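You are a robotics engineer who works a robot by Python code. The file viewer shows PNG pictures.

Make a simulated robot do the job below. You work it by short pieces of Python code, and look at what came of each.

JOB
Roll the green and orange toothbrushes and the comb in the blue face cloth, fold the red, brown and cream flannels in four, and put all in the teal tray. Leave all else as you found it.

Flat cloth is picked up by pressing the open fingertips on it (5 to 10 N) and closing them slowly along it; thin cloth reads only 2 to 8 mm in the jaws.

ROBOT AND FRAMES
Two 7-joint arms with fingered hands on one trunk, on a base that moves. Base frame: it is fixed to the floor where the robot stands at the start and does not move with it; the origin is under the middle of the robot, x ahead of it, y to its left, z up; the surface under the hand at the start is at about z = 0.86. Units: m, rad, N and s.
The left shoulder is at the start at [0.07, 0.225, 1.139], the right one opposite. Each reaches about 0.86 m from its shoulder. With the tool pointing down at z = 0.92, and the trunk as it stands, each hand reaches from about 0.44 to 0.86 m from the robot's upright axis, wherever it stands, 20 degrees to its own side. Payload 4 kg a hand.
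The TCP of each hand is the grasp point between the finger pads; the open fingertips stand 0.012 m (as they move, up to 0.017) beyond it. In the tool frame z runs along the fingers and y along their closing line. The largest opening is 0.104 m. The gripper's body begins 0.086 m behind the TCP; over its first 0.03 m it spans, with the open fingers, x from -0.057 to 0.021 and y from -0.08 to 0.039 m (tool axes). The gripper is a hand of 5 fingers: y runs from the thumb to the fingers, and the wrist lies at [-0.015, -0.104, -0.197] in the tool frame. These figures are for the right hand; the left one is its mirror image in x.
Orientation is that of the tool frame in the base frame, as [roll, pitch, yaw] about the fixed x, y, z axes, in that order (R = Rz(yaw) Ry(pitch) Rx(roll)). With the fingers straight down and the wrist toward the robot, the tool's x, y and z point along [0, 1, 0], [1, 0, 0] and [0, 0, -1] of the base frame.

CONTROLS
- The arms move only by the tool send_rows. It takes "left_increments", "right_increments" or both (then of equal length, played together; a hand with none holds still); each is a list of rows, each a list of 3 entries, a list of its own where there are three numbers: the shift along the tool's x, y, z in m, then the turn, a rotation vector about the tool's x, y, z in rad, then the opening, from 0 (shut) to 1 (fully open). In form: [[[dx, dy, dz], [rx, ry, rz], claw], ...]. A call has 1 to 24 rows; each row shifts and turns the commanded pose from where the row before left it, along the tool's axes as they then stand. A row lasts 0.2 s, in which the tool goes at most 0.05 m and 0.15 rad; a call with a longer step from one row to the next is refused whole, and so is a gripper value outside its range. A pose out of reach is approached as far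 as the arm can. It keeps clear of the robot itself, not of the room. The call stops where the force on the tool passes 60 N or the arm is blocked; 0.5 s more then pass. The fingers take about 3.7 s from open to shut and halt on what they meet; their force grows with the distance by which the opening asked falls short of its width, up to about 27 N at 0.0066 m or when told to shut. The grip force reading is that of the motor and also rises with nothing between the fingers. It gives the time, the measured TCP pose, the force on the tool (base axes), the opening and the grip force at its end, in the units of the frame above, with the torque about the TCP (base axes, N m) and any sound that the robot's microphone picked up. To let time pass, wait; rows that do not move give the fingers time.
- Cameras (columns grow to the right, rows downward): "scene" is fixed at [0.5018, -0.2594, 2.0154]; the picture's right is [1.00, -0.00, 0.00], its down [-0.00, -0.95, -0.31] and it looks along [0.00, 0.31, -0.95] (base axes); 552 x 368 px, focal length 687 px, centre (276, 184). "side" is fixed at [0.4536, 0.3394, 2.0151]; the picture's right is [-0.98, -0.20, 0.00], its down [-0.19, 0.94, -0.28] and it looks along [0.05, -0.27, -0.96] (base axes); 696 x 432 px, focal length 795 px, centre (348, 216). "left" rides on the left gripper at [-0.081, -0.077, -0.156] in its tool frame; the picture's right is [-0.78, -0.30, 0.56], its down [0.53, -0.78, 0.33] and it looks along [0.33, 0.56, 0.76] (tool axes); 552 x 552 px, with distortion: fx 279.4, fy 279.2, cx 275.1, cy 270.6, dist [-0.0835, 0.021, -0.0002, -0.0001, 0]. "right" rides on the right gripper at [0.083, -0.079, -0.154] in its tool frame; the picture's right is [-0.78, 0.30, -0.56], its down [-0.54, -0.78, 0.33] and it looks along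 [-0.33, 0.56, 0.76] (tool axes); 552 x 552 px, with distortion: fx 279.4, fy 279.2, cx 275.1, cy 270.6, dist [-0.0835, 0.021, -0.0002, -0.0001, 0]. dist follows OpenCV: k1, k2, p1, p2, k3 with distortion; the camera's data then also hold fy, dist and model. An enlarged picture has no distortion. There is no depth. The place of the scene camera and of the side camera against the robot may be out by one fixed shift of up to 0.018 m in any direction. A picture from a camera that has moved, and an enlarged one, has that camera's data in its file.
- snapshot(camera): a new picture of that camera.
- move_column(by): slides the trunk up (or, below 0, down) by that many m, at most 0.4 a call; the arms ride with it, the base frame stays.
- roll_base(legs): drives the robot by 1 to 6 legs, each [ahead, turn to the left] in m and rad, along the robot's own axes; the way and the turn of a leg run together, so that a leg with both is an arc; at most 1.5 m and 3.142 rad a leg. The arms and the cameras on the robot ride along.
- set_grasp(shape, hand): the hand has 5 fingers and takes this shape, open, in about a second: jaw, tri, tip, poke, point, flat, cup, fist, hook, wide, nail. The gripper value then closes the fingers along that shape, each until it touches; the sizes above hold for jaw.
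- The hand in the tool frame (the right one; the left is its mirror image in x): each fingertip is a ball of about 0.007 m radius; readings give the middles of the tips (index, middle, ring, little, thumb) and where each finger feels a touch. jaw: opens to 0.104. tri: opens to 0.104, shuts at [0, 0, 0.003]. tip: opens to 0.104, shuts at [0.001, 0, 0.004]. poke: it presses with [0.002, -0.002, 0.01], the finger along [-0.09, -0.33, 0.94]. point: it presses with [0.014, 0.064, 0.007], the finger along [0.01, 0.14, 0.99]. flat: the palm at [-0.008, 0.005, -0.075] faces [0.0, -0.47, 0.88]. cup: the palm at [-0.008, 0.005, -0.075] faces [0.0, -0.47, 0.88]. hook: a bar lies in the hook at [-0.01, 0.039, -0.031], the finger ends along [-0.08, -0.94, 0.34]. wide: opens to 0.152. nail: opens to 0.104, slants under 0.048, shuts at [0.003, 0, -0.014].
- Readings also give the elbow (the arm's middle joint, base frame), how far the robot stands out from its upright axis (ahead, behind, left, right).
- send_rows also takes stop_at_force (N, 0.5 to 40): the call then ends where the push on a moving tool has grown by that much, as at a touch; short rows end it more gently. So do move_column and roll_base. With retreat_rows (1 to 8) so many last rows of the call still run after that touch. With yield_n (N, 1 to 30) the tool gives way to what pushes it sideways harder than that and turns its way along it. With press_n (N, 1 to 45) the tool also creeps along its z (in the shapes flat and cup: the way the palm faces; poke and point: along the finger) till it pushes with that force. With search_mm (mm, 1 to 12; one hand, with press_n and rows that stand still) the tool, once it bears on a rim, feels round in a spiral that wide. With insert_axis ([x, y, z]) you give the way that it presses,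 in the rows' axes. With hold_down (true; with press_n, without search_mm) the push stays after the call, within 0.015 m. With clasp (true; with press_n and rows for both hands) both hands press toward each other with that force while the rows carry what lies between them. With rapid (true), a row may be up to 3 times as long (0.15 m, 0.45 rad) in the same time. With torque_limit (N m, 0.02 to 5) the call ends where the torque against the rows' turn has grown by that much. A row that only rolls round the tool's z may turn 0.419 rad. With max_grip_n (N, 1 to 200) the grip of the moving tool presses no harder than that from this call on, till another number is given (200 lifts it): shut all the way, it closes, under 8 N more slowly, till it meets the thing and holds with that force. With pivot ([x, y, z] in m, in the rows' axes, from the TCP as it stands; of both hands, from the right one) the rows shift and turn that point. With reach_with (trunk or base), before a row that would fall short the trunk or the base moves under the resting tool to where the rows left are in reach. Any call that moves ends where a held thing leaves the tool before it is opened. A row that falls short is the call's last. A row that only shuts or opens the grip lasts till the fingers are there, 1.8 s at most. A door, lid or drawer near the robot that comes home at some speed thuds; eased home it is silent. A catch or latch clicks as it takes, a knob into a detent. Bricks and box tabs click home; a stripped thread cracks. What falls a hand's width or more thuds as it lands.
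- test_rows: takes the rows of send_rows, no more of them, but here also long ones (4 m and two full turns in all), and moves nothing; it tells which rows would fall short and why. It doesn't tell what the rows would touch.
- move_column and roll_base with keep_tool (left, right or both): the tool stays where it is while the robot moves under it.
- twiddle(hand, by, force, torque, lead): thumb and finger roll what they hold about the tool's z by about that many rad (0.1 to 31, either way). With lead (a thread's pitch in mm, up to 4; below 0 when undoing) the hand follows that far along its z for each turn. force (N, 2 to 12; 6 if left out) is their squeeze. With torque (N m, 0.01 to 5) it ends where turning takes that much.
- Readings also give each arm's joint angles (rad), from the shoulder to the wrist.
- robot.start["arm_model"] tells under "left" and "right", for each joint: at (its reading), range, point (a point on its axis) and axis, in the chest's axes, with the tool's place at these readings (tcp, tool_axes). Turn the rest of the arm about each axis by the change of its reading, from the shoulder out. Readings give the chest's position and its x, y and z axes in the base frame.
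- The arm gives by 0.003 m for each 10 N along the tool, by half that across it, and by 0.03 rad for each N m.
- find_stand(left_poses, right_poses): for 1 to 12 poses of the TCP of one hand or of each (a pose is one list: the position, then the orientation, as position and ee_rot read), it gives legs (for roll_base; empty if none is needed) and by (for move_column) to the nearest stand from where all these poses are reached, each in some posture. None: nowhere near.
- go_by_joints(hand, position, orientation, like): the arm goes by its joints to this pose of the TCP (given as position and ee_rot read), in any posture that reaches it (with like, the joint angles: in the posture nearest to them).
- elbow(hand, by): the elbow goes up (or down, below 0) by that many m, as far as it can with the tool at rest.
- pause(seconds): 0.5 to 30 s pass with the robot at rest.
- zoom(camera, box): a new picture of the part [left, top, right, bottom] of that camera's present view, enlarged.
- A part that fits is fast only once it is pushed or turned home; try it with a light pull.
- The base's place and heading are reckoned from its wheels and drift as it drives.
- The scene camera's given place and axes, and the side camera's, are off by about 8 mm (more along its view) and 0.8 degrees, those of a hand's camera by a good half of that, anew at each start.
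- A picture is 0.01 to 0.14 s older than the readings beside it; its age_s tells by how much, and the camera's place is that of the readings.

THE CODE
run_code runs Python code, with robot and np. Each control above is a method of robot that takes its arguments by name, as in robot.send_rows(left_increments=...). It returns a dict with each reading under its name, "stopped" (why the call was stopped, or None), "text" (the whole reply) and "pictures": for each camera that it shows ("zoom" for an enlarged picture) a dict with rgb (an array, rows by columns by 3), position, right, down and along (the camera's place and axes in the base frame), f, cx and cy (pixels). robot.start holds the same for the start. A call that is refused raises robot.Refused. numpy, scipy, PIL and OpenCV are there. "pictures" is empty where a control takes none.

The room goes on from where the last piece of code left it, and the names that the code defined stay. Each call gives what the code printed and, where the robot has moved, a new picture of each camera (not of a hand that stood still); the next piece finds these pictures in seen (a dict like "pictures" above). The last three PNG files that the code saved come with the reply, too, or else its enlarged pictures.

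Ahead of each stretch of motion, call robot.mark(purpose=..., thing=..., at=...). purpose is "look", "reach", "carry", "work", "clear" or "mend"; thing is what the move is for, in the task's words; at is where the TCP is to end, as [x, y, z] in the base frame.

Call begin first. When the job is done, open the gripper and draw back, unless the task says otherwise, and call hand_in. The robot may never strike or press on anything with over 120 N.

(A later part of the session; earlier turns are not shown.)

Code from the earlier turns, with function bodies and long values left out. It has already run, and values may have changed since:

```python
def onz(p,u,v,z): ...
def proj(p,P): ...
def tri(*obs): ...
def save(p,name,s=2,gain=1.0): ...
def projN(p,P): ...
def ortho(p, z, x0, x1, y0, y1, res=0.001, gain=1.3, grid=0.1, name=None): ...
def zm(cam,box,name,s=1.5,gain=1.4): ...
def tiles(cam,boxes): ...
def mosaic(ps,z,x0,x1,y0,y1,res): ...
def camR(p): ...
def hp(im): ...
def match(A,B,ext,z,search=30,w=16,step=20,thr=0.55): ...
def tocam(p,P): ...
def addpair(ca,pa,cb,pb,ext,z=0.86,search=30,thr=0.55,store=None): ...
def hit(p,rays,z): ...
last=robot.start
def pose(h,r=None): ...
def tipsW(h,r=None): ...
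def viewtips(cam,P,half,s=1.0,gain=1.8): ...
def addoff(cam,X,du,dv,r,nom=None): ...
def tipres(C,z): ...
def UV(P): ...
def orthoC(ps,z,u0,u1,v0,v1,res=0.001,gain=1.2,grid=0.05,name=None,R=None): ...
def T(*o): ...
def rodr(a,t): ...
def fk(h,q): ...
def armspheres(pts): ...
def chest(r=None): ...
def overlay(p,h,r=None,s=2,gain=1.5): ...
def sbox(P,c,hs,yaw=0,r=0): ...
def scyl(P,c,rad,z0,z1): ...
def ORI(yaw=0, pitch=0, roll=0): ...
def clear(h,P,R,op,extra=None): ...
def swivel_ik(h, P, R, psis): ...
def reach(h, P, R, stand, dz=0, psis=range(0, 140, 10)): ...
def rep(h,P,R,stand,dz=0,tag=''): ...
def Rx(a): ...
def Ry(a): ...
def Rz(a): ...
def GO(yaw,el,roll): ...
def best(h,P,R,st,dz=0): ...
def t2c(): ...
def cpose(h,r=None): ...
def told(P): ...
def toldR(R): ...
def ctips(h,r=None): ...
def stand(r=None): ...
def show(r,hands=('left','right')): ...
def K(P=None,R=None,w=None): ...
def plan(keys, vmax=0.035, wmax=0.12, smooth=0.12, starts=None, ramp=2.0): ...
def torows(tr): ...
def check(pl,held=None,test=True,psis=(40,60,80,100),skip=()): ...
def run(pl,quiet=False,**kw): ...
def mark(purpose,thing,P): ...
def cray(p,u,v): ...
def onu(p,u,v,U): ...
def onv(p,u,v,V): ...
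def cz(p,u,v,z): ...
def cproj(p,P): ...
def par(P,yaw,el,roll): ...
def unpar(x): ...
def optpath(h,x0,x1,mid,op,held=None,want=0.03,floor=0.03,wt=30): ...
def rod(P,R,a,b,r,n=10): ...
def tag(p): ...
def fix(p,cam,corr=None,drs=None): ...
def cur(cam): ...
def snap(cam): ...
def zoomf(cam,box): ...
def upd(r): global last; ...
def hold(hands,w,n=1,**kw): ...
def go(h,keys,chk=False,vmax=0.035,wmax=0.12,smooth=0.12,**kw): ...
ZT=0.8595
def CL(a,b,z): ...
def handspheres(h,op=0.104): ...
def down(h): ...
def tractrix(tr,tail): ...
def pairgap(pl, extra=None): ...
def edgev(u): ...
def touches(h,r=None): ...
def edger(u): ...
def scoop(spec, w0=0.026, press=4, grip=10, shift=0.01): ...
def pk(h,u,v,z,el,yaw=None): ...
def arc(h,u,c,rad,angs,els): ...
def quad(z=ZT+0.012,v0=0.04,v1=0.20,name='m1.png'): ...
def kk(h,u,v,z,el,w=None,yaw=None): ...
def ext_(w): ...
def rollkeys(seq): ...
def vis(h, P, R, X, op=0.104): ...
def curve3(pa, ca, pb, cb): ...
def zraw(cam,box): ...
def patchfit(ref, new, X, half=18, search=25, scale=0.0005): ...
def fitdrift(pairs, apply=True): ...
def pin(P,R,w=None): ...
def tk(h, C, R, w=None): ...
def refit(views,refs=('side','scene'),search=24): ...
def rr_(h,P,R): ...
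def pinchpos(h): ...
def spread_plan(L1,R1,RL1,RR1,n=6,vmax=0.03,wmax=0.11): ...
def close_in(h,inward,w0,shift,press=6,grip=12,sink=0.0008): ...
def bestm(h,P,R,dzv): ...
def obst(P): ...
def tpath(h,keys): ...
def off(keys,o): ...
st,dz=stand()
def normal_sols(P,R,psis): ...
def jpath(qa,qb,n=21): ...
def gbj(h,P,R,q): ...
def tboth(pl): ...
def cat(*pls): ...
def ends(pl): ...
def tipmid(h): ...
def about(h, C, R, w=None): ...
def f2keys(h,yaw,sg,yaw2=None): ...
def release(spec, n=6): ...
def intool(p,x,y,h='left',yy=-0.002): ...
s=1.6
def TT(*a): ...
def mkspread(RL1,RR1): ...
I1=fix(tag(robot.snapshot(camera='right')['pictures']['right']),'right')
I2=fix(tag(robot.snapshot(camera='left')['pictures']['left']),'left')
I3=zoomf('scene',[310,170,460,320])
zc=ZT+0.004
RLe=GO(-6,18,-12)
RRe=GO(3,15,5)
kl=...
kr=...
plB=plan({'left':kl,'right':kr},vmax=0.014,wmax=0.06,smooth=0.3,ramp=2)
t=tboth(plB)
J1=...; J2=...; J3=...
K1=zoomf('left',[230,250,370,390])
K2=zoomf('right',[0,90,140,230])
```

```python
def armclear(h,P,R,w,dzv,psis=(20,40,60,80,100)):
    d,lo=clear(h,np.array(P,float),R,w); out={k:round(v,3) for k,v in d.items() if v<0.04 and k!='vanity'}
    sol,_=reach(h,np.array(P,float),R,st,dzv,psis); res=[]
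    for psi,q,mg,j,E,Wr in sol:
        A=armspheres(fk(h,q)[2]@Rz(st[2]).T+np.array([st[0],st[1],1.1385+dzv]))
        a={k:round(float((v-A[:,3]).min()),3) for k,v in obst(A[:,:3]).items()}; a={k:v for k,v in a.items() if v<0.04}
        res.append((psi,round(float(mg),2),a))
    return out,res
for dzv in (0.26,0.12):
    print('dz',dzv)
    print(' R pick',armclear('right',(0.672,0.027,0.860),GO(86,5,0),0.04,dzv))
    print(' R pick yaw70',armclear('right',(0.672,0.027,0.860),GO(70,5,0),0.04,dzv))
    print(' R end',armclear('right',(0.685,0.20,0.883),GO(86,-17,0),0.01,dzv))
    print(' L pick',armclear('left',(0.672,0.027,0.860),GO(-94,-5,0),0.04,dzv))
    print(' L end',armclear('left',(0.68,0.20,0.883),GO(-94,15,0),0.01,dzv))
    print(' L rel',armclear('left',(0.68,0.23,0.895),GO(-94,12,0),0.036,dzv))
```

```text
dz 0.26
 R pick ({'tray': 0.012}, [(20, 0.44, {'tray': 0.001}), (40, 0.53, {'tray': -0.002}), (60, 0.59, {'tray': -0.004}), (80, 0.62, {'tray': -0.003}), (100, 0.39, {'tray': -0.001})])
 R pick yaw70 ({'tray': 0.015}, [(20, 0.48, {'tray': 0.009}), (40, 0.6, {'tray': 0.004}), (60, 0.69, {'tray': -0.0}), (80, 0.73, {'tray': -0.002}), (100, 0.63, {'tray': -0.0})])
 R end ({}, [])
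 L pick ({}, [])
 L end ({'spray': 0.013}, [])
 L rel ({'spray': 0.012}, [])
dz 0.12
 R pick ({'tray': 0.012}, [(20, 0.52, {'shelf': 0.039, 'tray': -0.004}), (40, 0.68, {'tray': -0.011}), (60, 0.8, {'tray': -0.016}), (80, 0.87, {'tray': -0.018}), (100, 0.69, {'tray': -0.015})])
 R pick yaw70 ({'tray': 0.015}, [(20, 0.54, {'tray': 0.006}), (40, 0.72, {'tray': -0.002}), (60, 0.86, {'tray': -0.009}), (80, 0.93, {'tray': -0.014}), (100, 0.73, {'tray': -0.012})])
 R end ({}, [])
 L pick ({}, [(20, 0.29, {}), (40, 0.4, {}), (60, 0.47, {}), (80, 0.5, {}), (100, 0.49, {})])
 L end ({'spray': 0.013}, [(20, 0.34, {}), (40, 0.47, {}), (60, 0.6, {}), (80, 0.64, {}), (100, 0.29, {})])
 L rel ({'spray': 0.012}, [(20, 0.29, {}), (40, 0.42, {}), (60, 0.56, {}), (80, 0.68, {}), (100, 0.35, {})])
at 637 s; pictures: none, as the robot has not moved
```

```python
back=np.array([-1.0,0.04,0])
pl=release({'left':(back,0.04,-0.002),'right':(back,0.034,-0.006)})
pl={h:v[1:] if False else v for h,v in pl.items()}
e=ends(pl); PL=pl['left'][-1][0]; PR=pl['right'][-1][0]
pl2=plan({'left':[K(PL+[-0.016,0,0.012],RLe,0.04),K(PL+[-0.026,-0.003,0.07],GO(-12,8,-10),0.04)],
          'right':[K(PR+[-0.012,0,0.014],GO(3,10,5),0.04),K(PR+[-0.026,-0.012,0.07],GO(10,4,5),0.04)]},vmax=0.016,wmax=0.06,starts=e)
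full=cat(pl,pl2); check(full); pairgap(full)
mark('clear','cream flannel',pl2['left'][-1][0])
r=run(full)
L1=fix(tag(robot.snapshot(camera='right')['pictures']['right']),'right'); save(L1,'a1.png',1.6,1.4)
L2=fix(tag(robot.snapshot(camera='left')['pictures']['left']),'left'); save(L2,'a2.png',1.6,1.7)
L3=zoomf('scene',[310,190,470,350]); save(L3,'a3.png',1.6,1.6)
```

```text
left 16 rows; hand {'sponge': (0.024, 3)} low 0.0212 arm {} joint margin 0.85
right 16 rows; hand {} low 0.0268 arm {} joint margin 0.75
  test: every row is in reach
left fingertips at the last pose, as now bent (base frame): [[0.669, 0.013, 0.971], [0.668, 0.041, 1.01], [0.675, 0.056, 1.014], [0.68, 0.068, 1.017], [0.659, 0.024, 0.969]]
right fingertips at the last pose, as now bent (base frame): [[0.597, -0.163, 0.976], [0.583, -0.181, 1.018], [0.578, -0.197, 1.024], [0.576, -0.209, 1.028], [0.582, -0.164, 0.976]]
hand gap 0.048 at row 0
t 640.4 stopped: None
 left: P [0.6294 0.2212 0.955 ] yaw/el/roll -11.8 8.1 -9.9 F [0.9, 1.4, -0.2] w 0.0407 g 0.0 elbow [0.32 0.5  1.27]
 right: P [0.6135 0.0201 0.961 ] yaw/el/roll 10.4 4.2 4.9 F [-0.1, 0.2, -1.2] w 0.0407 g 0.1 elbow [ 0.39 -0.32  1.18]
at 640 s; pictures: scene, right, left, side, a1.png, a2.png, a3.png
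```

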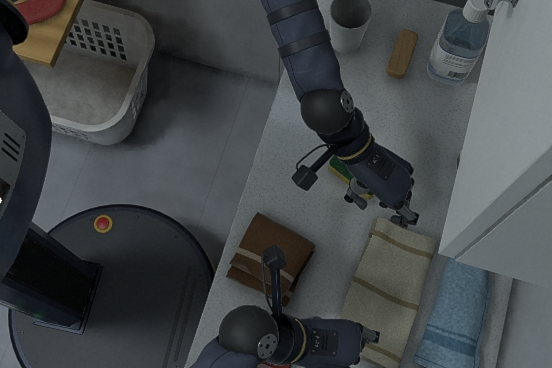

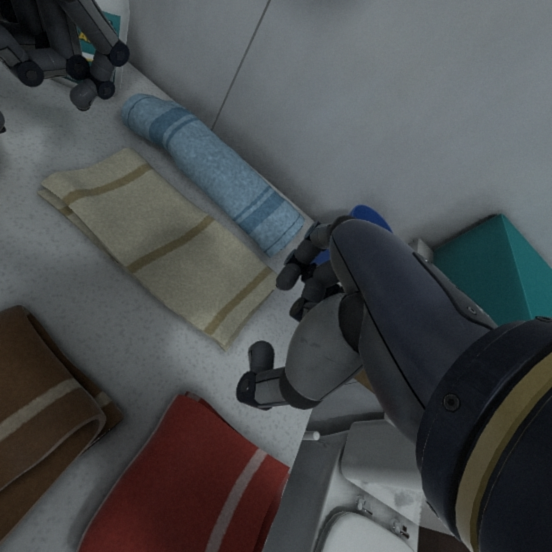

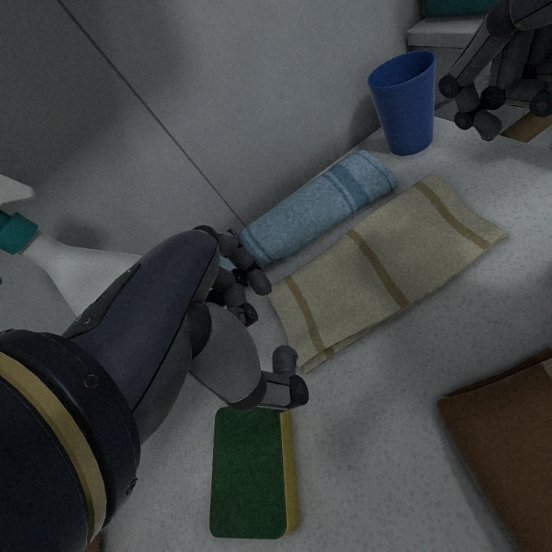

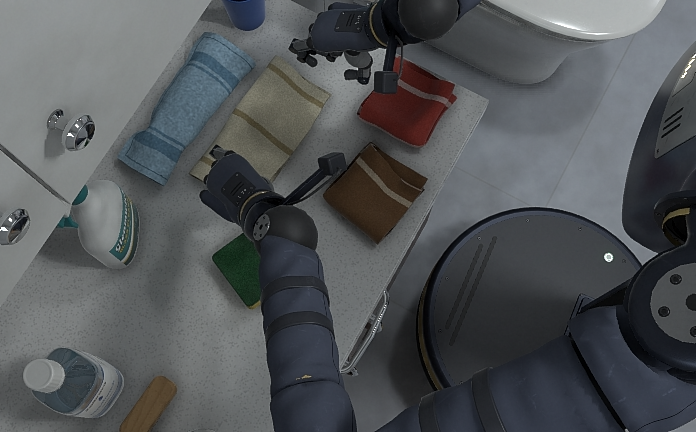

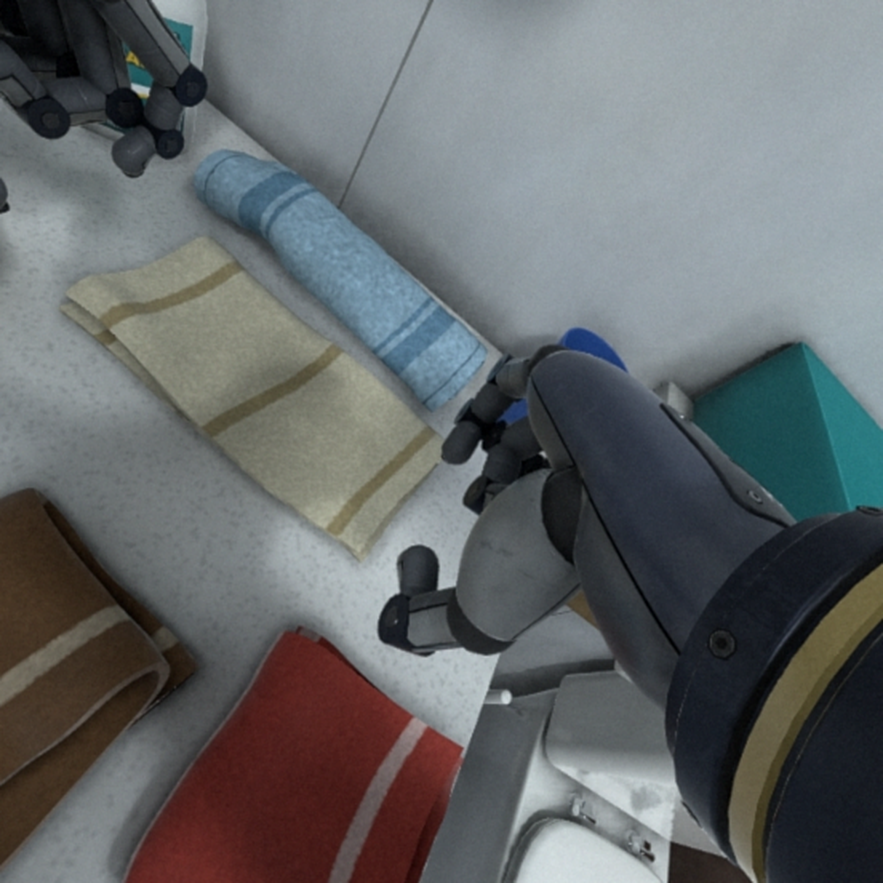

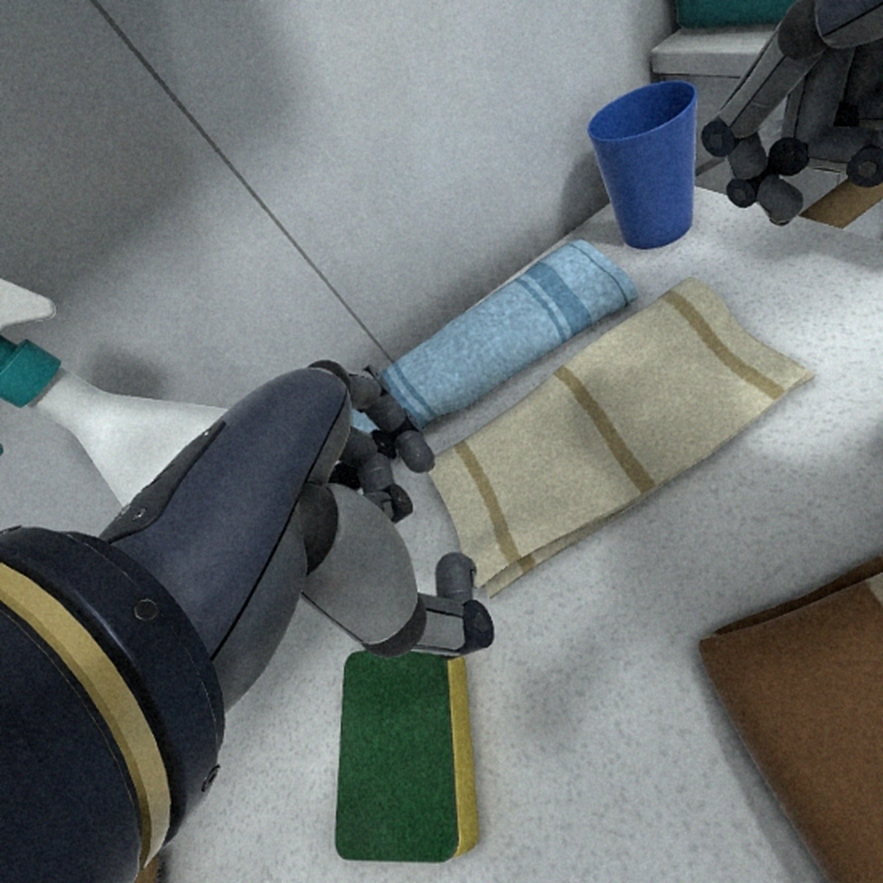

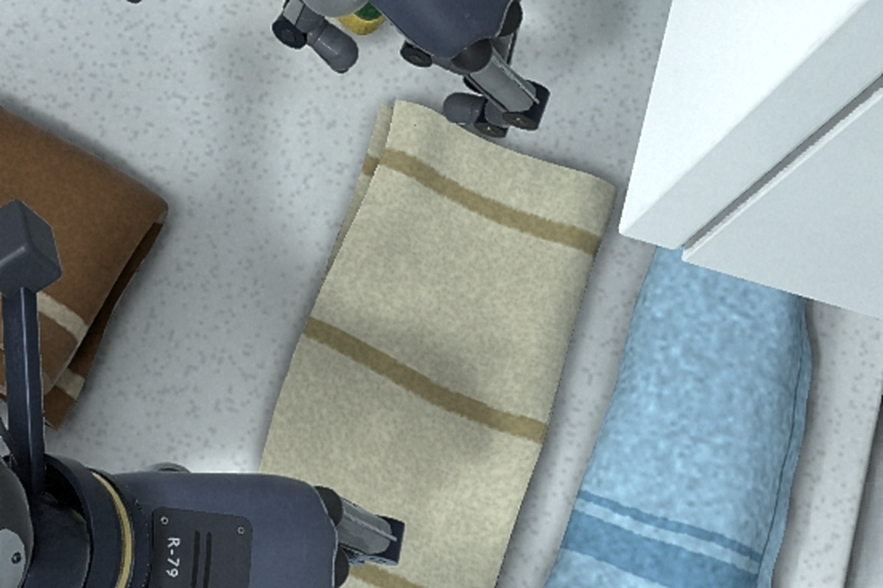

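```python
M1=zoomf('side',[255,45,345,135]); save(M1,'a1.png',1.6,1.6)
M2=zoomf('right',[180,245,300,365]); save(M2,'a2.png',1.6,1.7)
M3=zoomf('left',[400,160,520,280]); save(M3,'a3.png',1.6,1.9)
```

```text
at 640 s; pictures: a1.png, a2.png, a3.png
```

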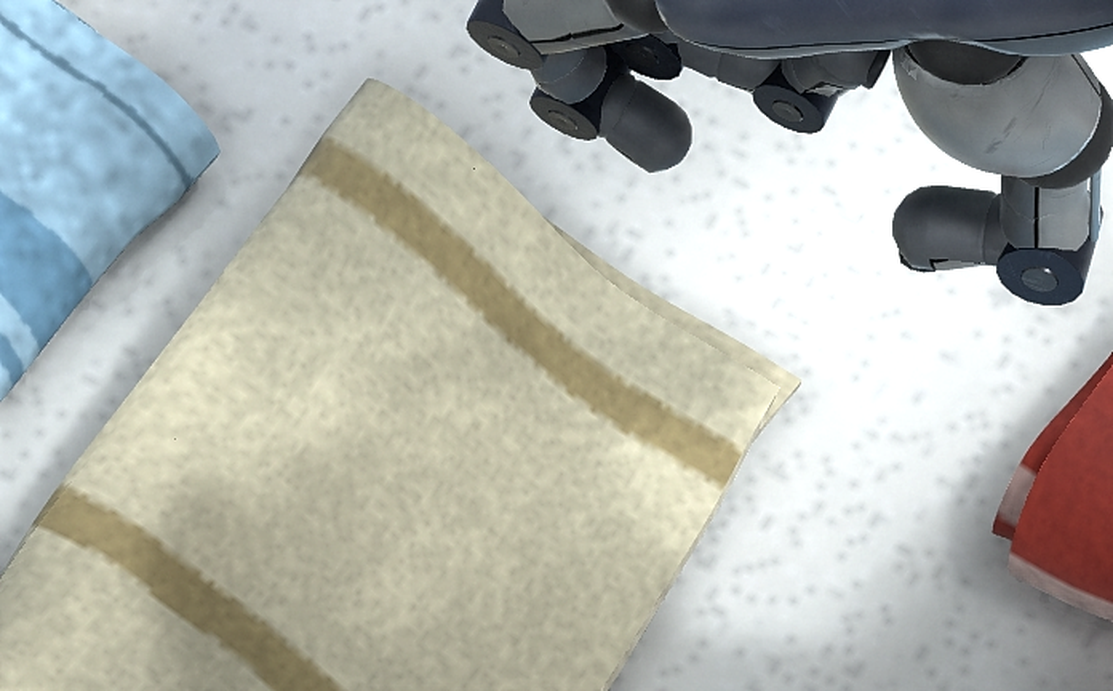

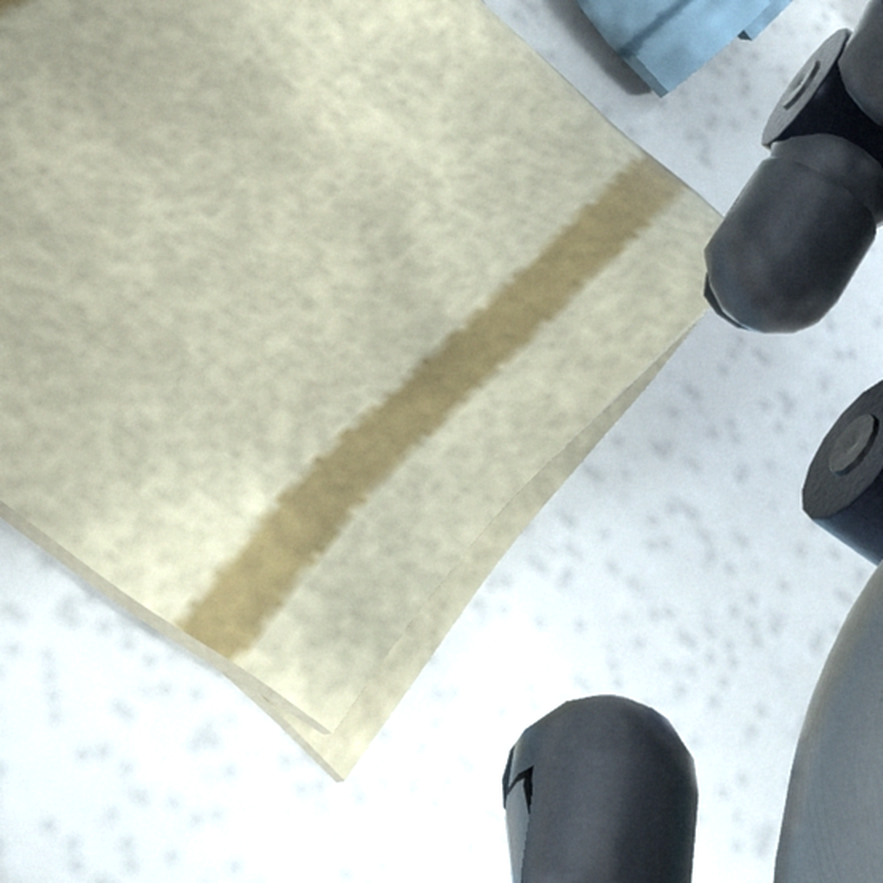

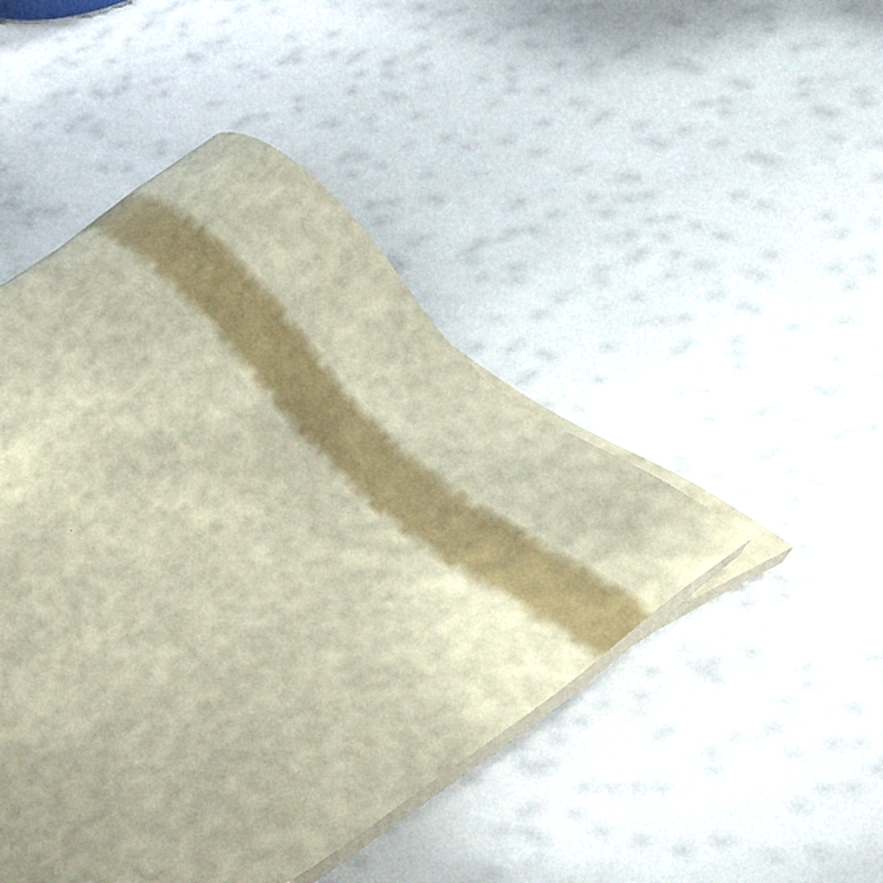

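```python
for q in [(343,780),(420,668),(500,560),(600,440),(700,320)]: print('low edge',cz(M2,q[0]/s,q[1]/s,zc-0.001).round(4))
for q in [(330,733),(420,610),(520,490),(620,395)]: print('top edge',cz(M2,q[0]/s,q[1]/s,zc+0.004).round(4))
kl=[K((0.615,0.19,1.03),GO(-42,3,-4)),K((0.605,0.09,1.09),GO(-86,-3,0),0.04)]
kr=[K((0.55,-0.06,1.05),GO(32,2,2)),K((0.47,-0.13,1.14),GO(62,0,0),0.04)]
pl=plan({'left':kl,'right':kr},vmax=0.035,wmax=0.12,smooth=0.3); check(pl); pairgap(pl)
print(armclear('left',(0.605,0.09,0.95),GO(-86,-3,0),0.04,0.12)); print(armclear('right',(0.47,-0.13,1.0),GO(62,0,0),0.04,0.12))
for dzv in (0.12,0.16,0.20):
    print(dzv,[bestm('right',P_,GO(y_,0,0),dzv) for P_,y_ in (((0.505,0.02,0.87),90),((0.495,0.165,0.87),77),((0.68,0.13,0.87),86),((0.62,-0.15,1.2),90),((0.70,-0.42,1.13),90),((0.70,-0.42,1.2),90),((0.70,-0.33,0.99),90),((0.70,-0.19,1.12),90),((0.795,0.145,0.873),0),((0.82,-0.31,1.0),0),((0.82,-0.31,1.12),0))])
```

```text
low edge [0.6202 0.0112 0.8625]
low edge [0.6398 0.0103 0.8625]
low edge [0.6611 0.0086 0.8625]
low edge [0.6888 0.0049 0.8625]
low edge [0.7202 0.0008 0.8625]
top edge [0.6222 0.0171 0.8675]
top edge [0.6443 0.0157 0.8675]
top edge [0.6696 0.0126 0.8675]
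top edge [0.6944 0.0071 0.8675]
left 13 rows; hand {} low 0.0981 arm {} joint margin 0.79
right 13 rows; hand {} low 0.1061 arm {} joint margin 0.09
  test: every row is in reach
left fingertips at the last pose, as now bent (base frame): [[0.596, -0.125, 1.103], [0.614, -0.099, 1.137], [0.63, -0.1, 1.146], [0.641, -0.102, 1.153], [0.61, -0.071, 1.107]]
right fingertips at the last pose, as now bent (base frame): [[0.427, -0.246, 1.154], [0.413, -0.276, 1.187], [0.422, -0.29, 1.196], [0.429, -0.298, 1.202], [0.388, -0.285, 1.155]]
hand gap 0.072 at row 0
({}, [(20, 0.25, {}), (40, 0.46, {}), (60, 0.7, {}), (80, 0.92, {}), (100, 0.74, {})])
({}, [(20, 0.07, {}), (40, 0.09, {}), (60, 0.09, {}), (80, 0.09, {}), (100, 0.09, {})])
0.12 [np.float64(0.62), np.float64(0.68), np.float64(0.55), np.float64(0.57), np.float64(0.21), -9, np.float64(0.54), np.float64(0.55), np.float64(0.13), np.float64(1.02), np.float64(0.85)]
0.16 [np.float64(0.7), np.float64(0.67), np.float64(0.51), np.float64(0.62), np.float64(0.28), np.float64(0.15), np.float64(0.56), np.float64(0.6), -9, np.float64(1.09), np.float64(0.9)]
0.2 [np.float64(0.8), np.float64(0.65), np.float64(0.44), np.float64(0.67), np.float64(0.33), np.float64(0.23), np.float64(0.57), np.float64(0.64), -9, np.float64(1.06), np.float64(0.96)]
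at 640 s; pictures: scene, side
```

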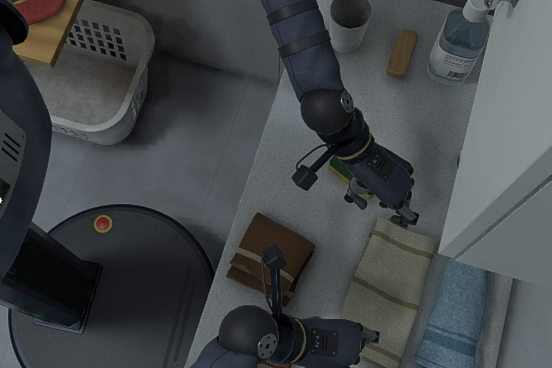

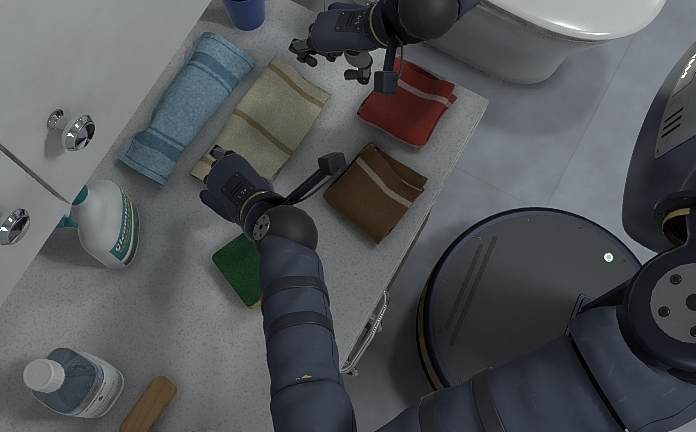

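```python
kl=[K((0.615,0.19,1.025),GO(-42,3,-4)),K((0.612,0.075,1.08),GO(-88,-3,0),0.04)]
kr=[K((0.56,-0.06,1.045),GO(32,2,2)),K((0.50,-0.135,1.125),GO(66,0,0),0.04)]
pl=plan({'left':kl,'right':kr},vmax=0.035,wmax=0.12,smooth=0.3); check(pl); pairgap(pl); t=tboth(pl)
if t[0].startswith('every'):
    mark('reach','cream flannel',(0.674,0.023,0.86))
    r=run(pl)
    r=upd(robot.move_column(by=-0.13)); st,dz=stand(); print(st,dz); show(r,['left','right'])
    N1=fix(tag(robot.snapshot(camera='right')['pictures']['right']),'right'); save(N1,'a1.png',1.6,1.4)
    N2=fix(tag(robot.snapshot(camera='left')['pictures']['left']),'left'); save(N2,'a2.png',1.6,1.7)
```

```text
left 14 rows; hand {'cab': (0.02, 14)} low 0.0981 arm {} joint margin 0.80
right 14 rows; hand {} low 0.1061 arm {} joint margin 0.23
  test: every row is in reach
left fingertips at the last pose, as now bent (base frame): [[0.598, -0.141, 1.093], [0.616, -0.116, 1.127], [0.632, -0.118, 1.136], [0.643, -0.12, 1.143], [0.613, -0.088, 1.097]]
right fingertips at the last pose, as now bent (base frame): [[0.453, -0.259, 1.139], [0.44, -0.289, 1.172], [0.45, -0.302, 1.181], [0.458, -0.31, 1.187], [0.416, -0.3, 1.14]]
hand gap 0.072 at row 0
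t 643.6 stopped: None
 left: P [0.6121 0.0743 1.0804] yaw/el/roll -88.2 -2.7 -0.1 F [0.1, -0.4, 0.6] w 0.0407 g 0.1 elbow [0.44 0.39 1.39]
 right: P [ 0.4994 -0.1345  1.1244] yaw/el/roll 66.0 0.3 0.1 F [0.1, -0.7, -0.6] w 0.0407 g 0.0 elbow [ 0.31 -0.5   1.36]
(np.float64(0.09148823062253258), np.float64(0.019600372996155833), np.float64(4.9205684927955335)) 0.1301000000000001
t 645.7 stopped: None
 left: P [0.6117 0.075  0.9508] yaw/el/roll -88.1 -2.7 -0.1 F [-0.6, 0.4, 1.3] w 0.0407 g 0.0 elbow [0.44 0.4  1.26]
 right: P [ 0.4988 -0.1345  0.9958] yaw/el/roll 65.8 0.3 0.1 F [1.1, -1.6, -0.2] w 0.0407 g 0.1 elbow [ 0.31 -0.5   1.23]
at 646 s; pictures: scene, right, left, side, a1.png, a2.png
```

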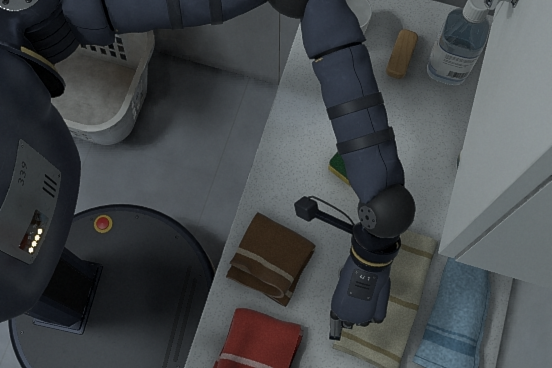

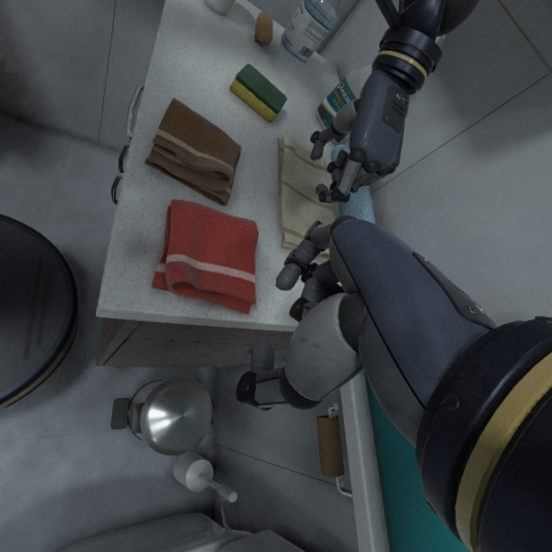

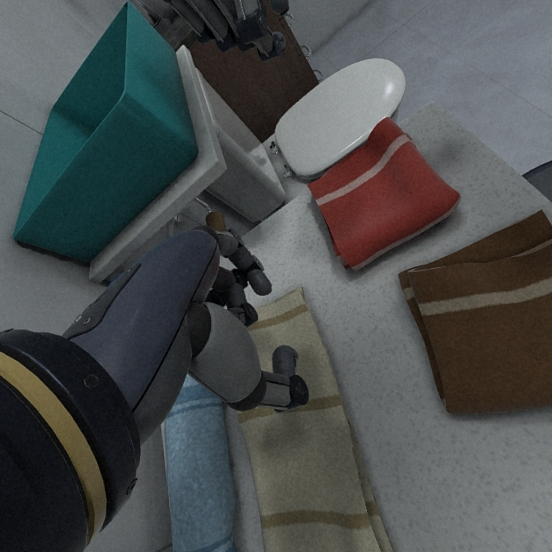

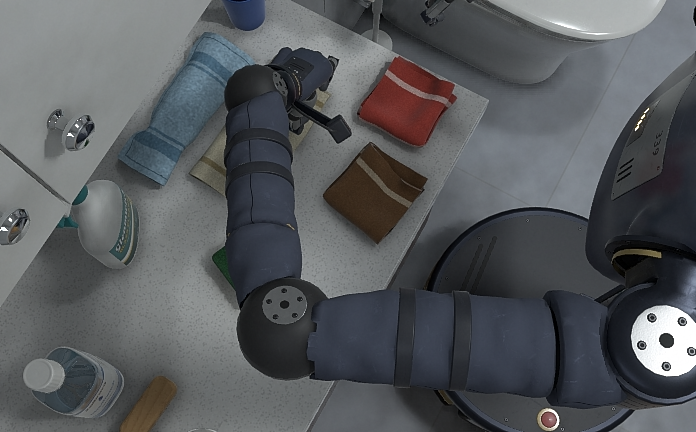

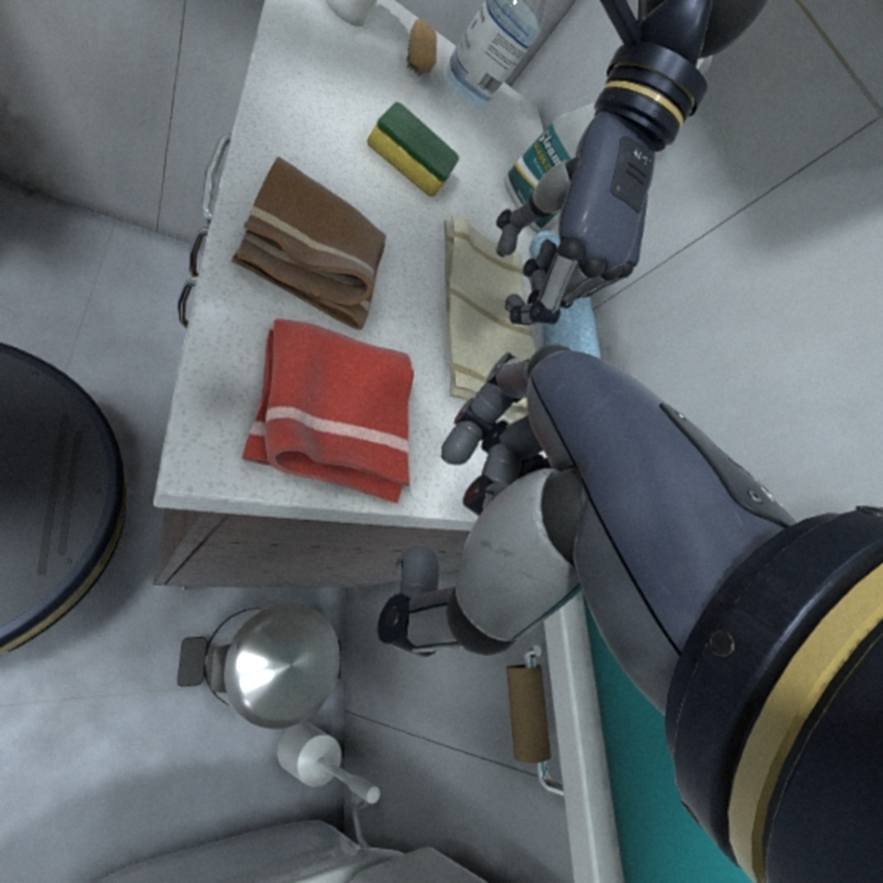

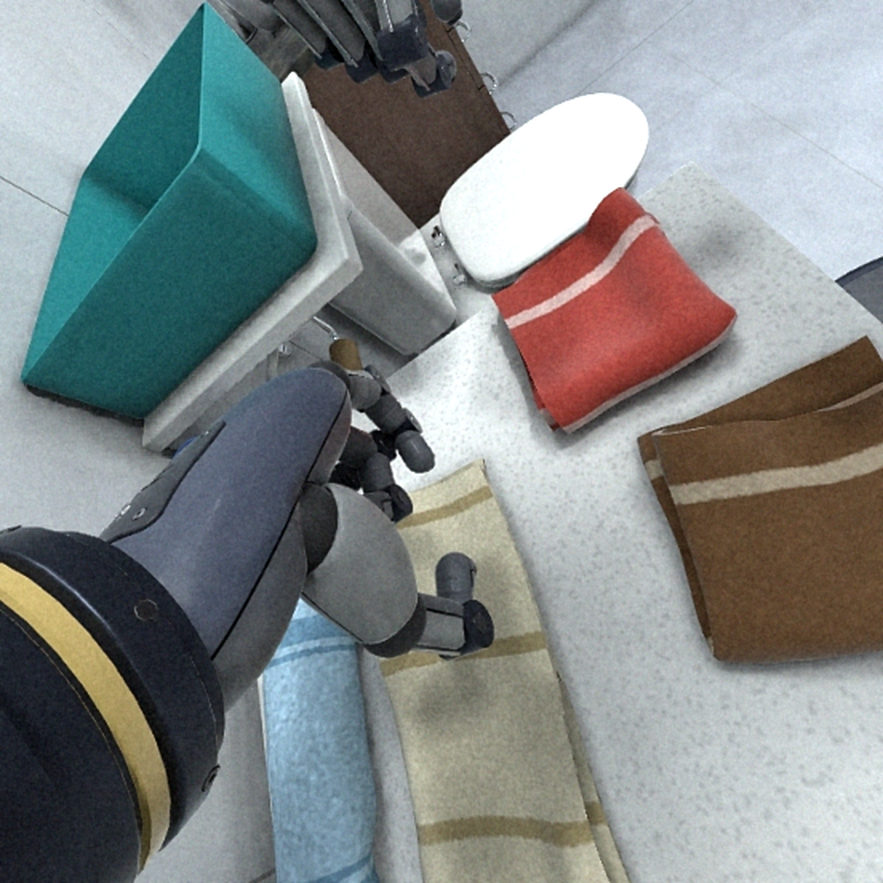

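```python
print(cz(N2,484/s,460/s,zc).round(4), cz(N2,415/s,489/s,zc).round(4))
Rp=GO(-95,-5.5,0); Pp=np.array([0.675,0.0235,0.857])
pl=plan({'left':[K(Pp+[-0.012,0.008,0.045],GO(-93,-5,0)),K(Pp+[0,0,0.013],Rp,0.04)]},vmax=0.025,wmax=0.08,smooth=0.3); check(pl)
r=run(pl)
O1=zoomf('left',[220,230,380,390]); save(O1,'a1.png',1.6,1.8)
print(ctips('left')[[0,4]])
```

```text
[0.6184 0.0143 0.8635] [0.6759 0.0065 0.8635]
left 7 rows; hand {} low 0.0138 arm {} joint margin 0.47
  test: every row is in reach
left fingertips at the last pose, as now bent (base frame): [[0.639, -0.208, 0.88], [0.66, -0.187, 0.916], [0.675, -0.191, 0.925], [0.685, -0.195, 0.932], [0.66, -0.158, 0.887]]
t 647.5 stopped: None
 left: P [0.6743 0.0235 0.8689] yaw/el/roll -94.9 -5.9 -0.0 F [-1.2, -0.2, -0.7] w 0.0407 g 0.0 elbow [0.46 0.27 1.19]
[[ 0.67   -0.0044  0.881 ]
 [ 0.6755  0.0494  0.8863]]
at 647 s; pictures: scene, left, side, a1.png
```

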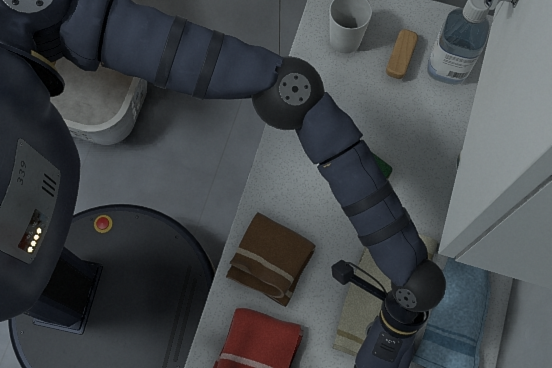

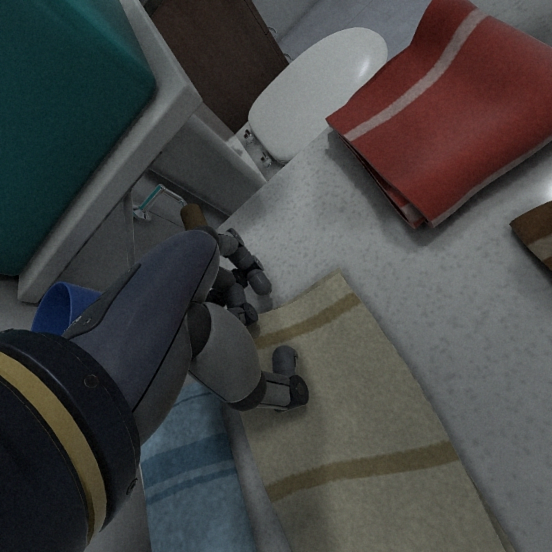

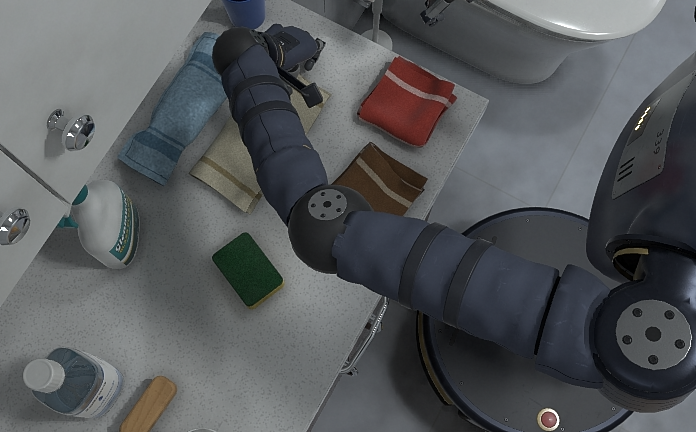

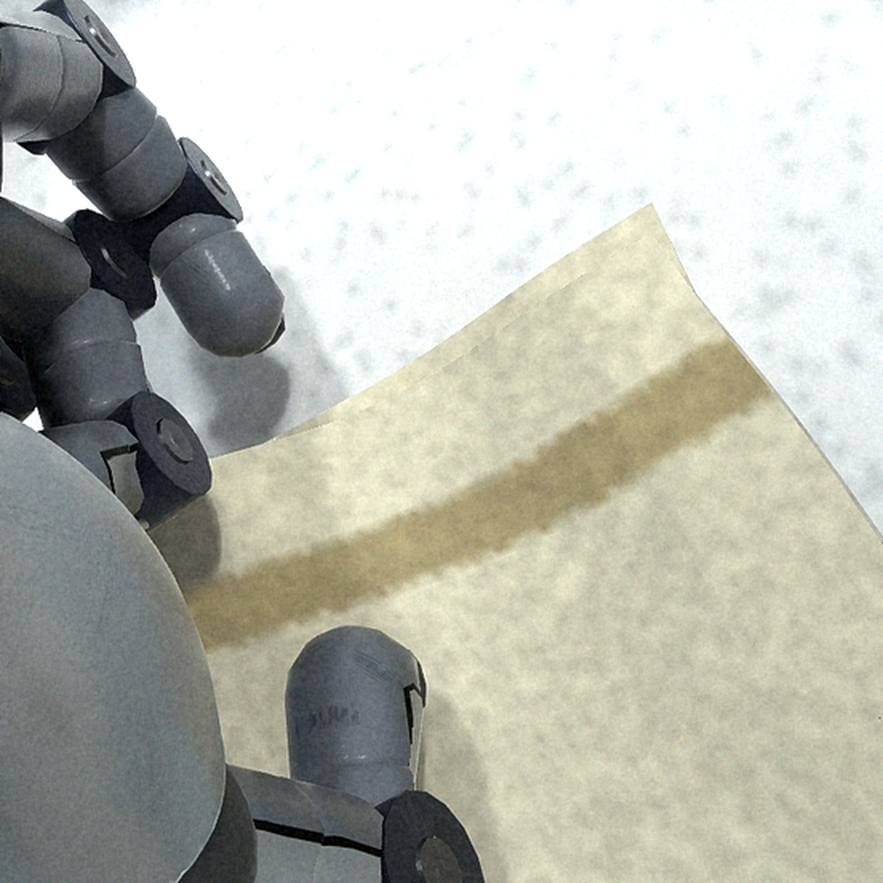

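```python
print(cz(O1,330/s,410/s,zc-0.001).round(4),cz(O1,400/s,370/s,zc-0.001).round(4))
pl=plan({'left':[K(Pp+[0,0,-0.004],Rp,0.04)]},vmax=0.006)
r=run(pl,stop_at_force=7)
r=hold('left',0.04,4,press_n=6,hold_down=True)
print(ctips('left')[[0,4]])
inw=np.array([np.cos(np.radians(85)),np.sin(np.radians(85)),0])
r=close_in('left',inw,0.04,0.015,press=7,grip=12)
print(ctips('left')[[0,4]])
O2=zoomf('left',[220,230,380,390]); save(O2,'a1.png',1.6,1.8)
O3=zoomf('right',[260,170,360,270]); save(O3,'a2.png',1.6,1.6)
```

```text
[0.6722 0.0079 0.8625] [0.6603 0.0094 0.8625]
t 648.7 stopped: None
 left: P [0.6758 0.023  0.8559] yaw/el/roll -95.4 -5.4 0.2 F [1.2, -0.4, 5.4] w 0.0407 g 0.1 elbow [0.46 0.27 1.18]
  left_touch [[-0.0053, 0.0234, -0.0064], None, None, None, None]
t 649.8 stopped: None
 left: P [0.6755 0.0231 0.8562] yaw/el/roll -95.4 -5.4 0.2 F [0.4, 0.3, 6.7] w 0.0403 g 0.1 elbow [0.46 0.27 1.18]
  left_touch [[-0.0048, 0.0238, -0.0055], None, None, None, None]
[[ 0.6714 -0.0048  0.8674]
 [ 0.6781  0.0495  0.8733]]
t 652.4 stopped: None
 left: P [0.677  0.0368 0.8551] yaw/el/roll -95.4 -5.3 0.2 F [-0.2, -2.6, 5.2] w 0.0072 g 12.1 elbow [0.46 0.28 1.18]
[[0.672  0.026  0.8695]
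 [0.6748 0.0444 0.872 ]]
at 652 s; pictures: scene, left, side, a1.png, a2.png
```

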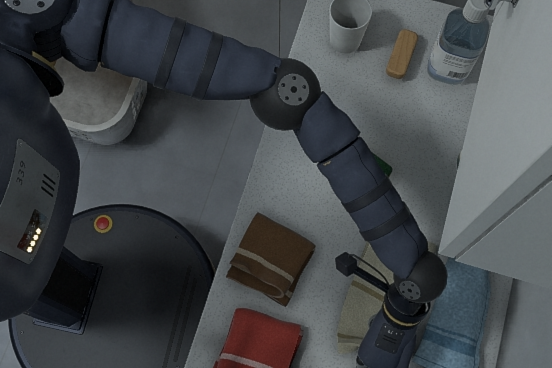

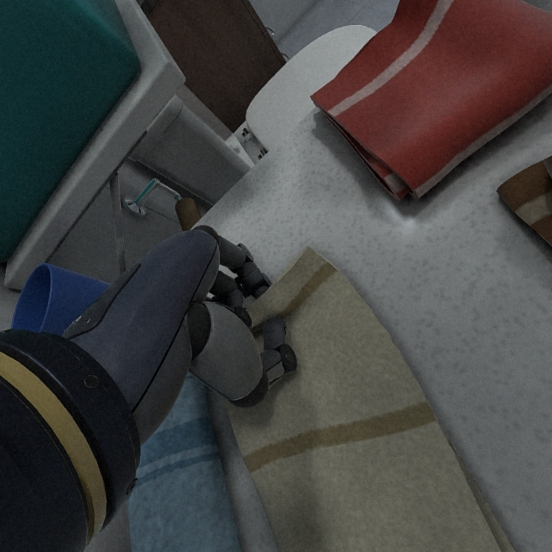

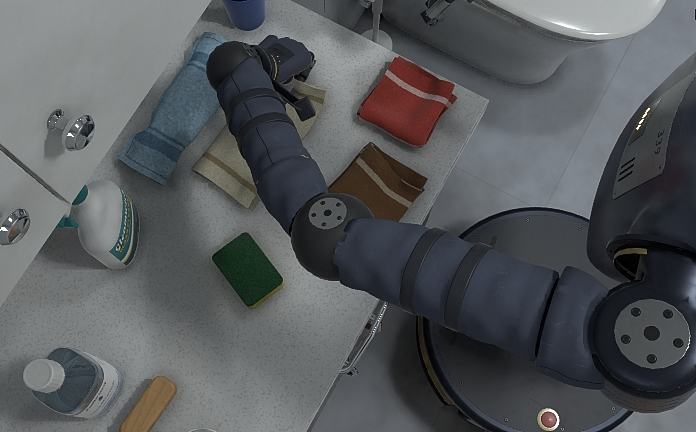

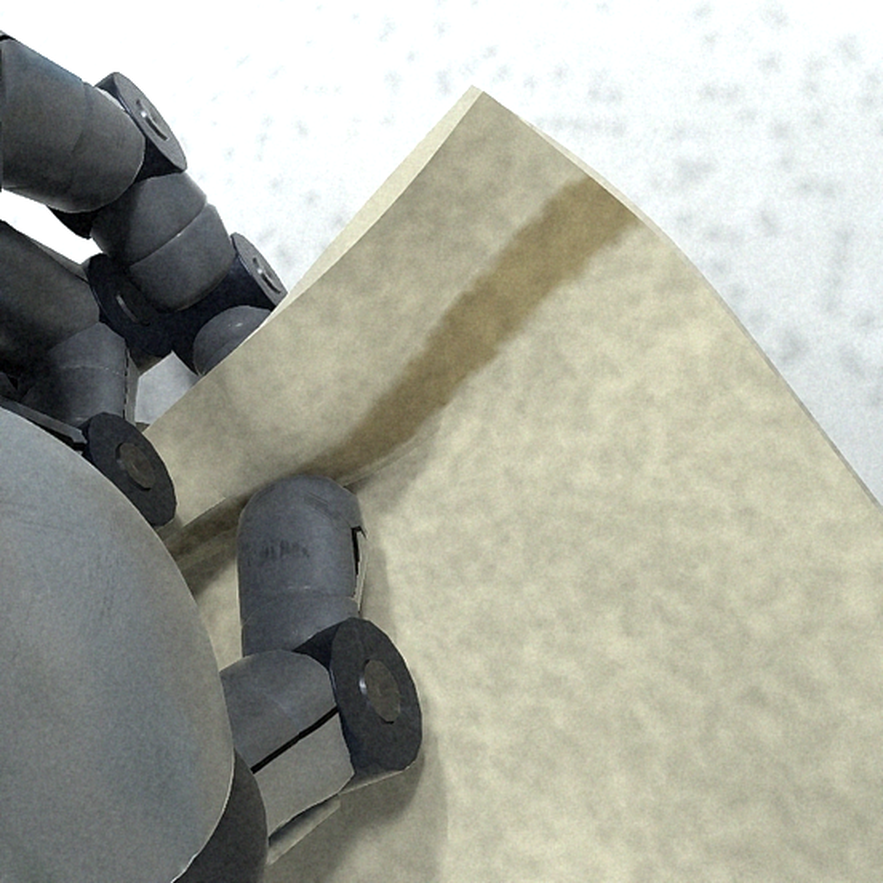

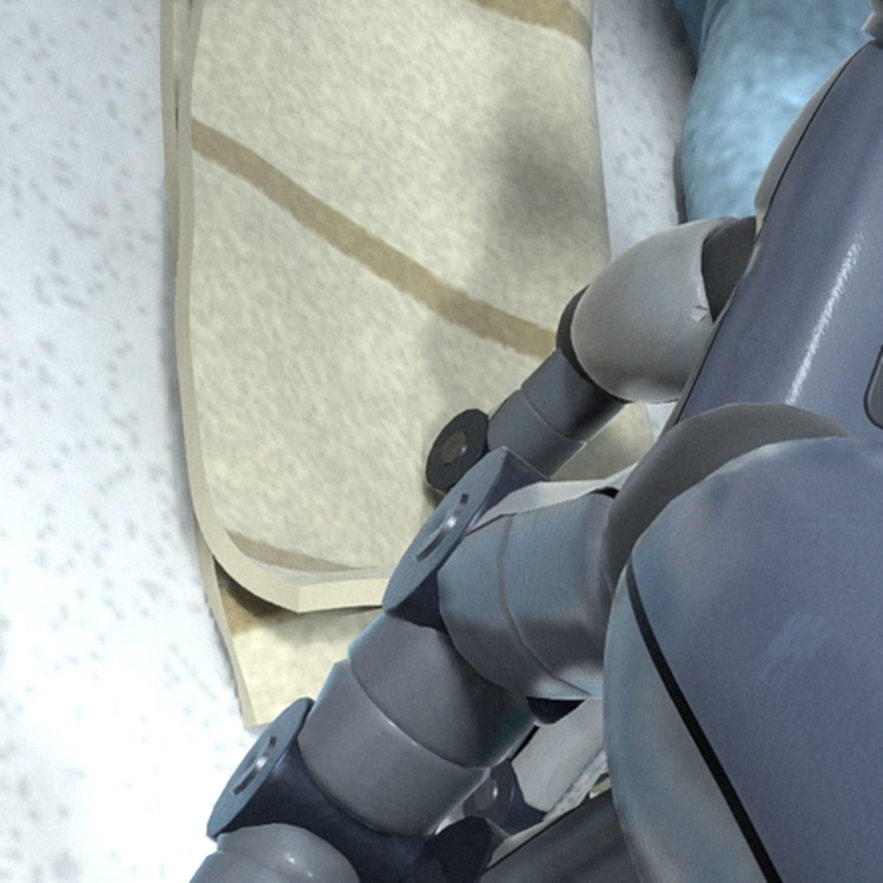

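```python
P1_=zoomf('side',[270,45,345,125]); save(P1_,'a1.png',1.6,1.6)
P2_=zoomf('scene',[325,305,400,368]); save(P2_,'a2.png',1.6,1.6)
P3_=zoomf('right',[275,215,325,265]); save(P3_,'a3.png',1.6,1.6)
print(cz(O3,250/s,727/s,zc-0.001))
print(last.get('left_touch'))
```

```text
[0.6306 0.0066 0.8625]
None
at 652 s; pictures: a1.png, a2.png, a3.png
```

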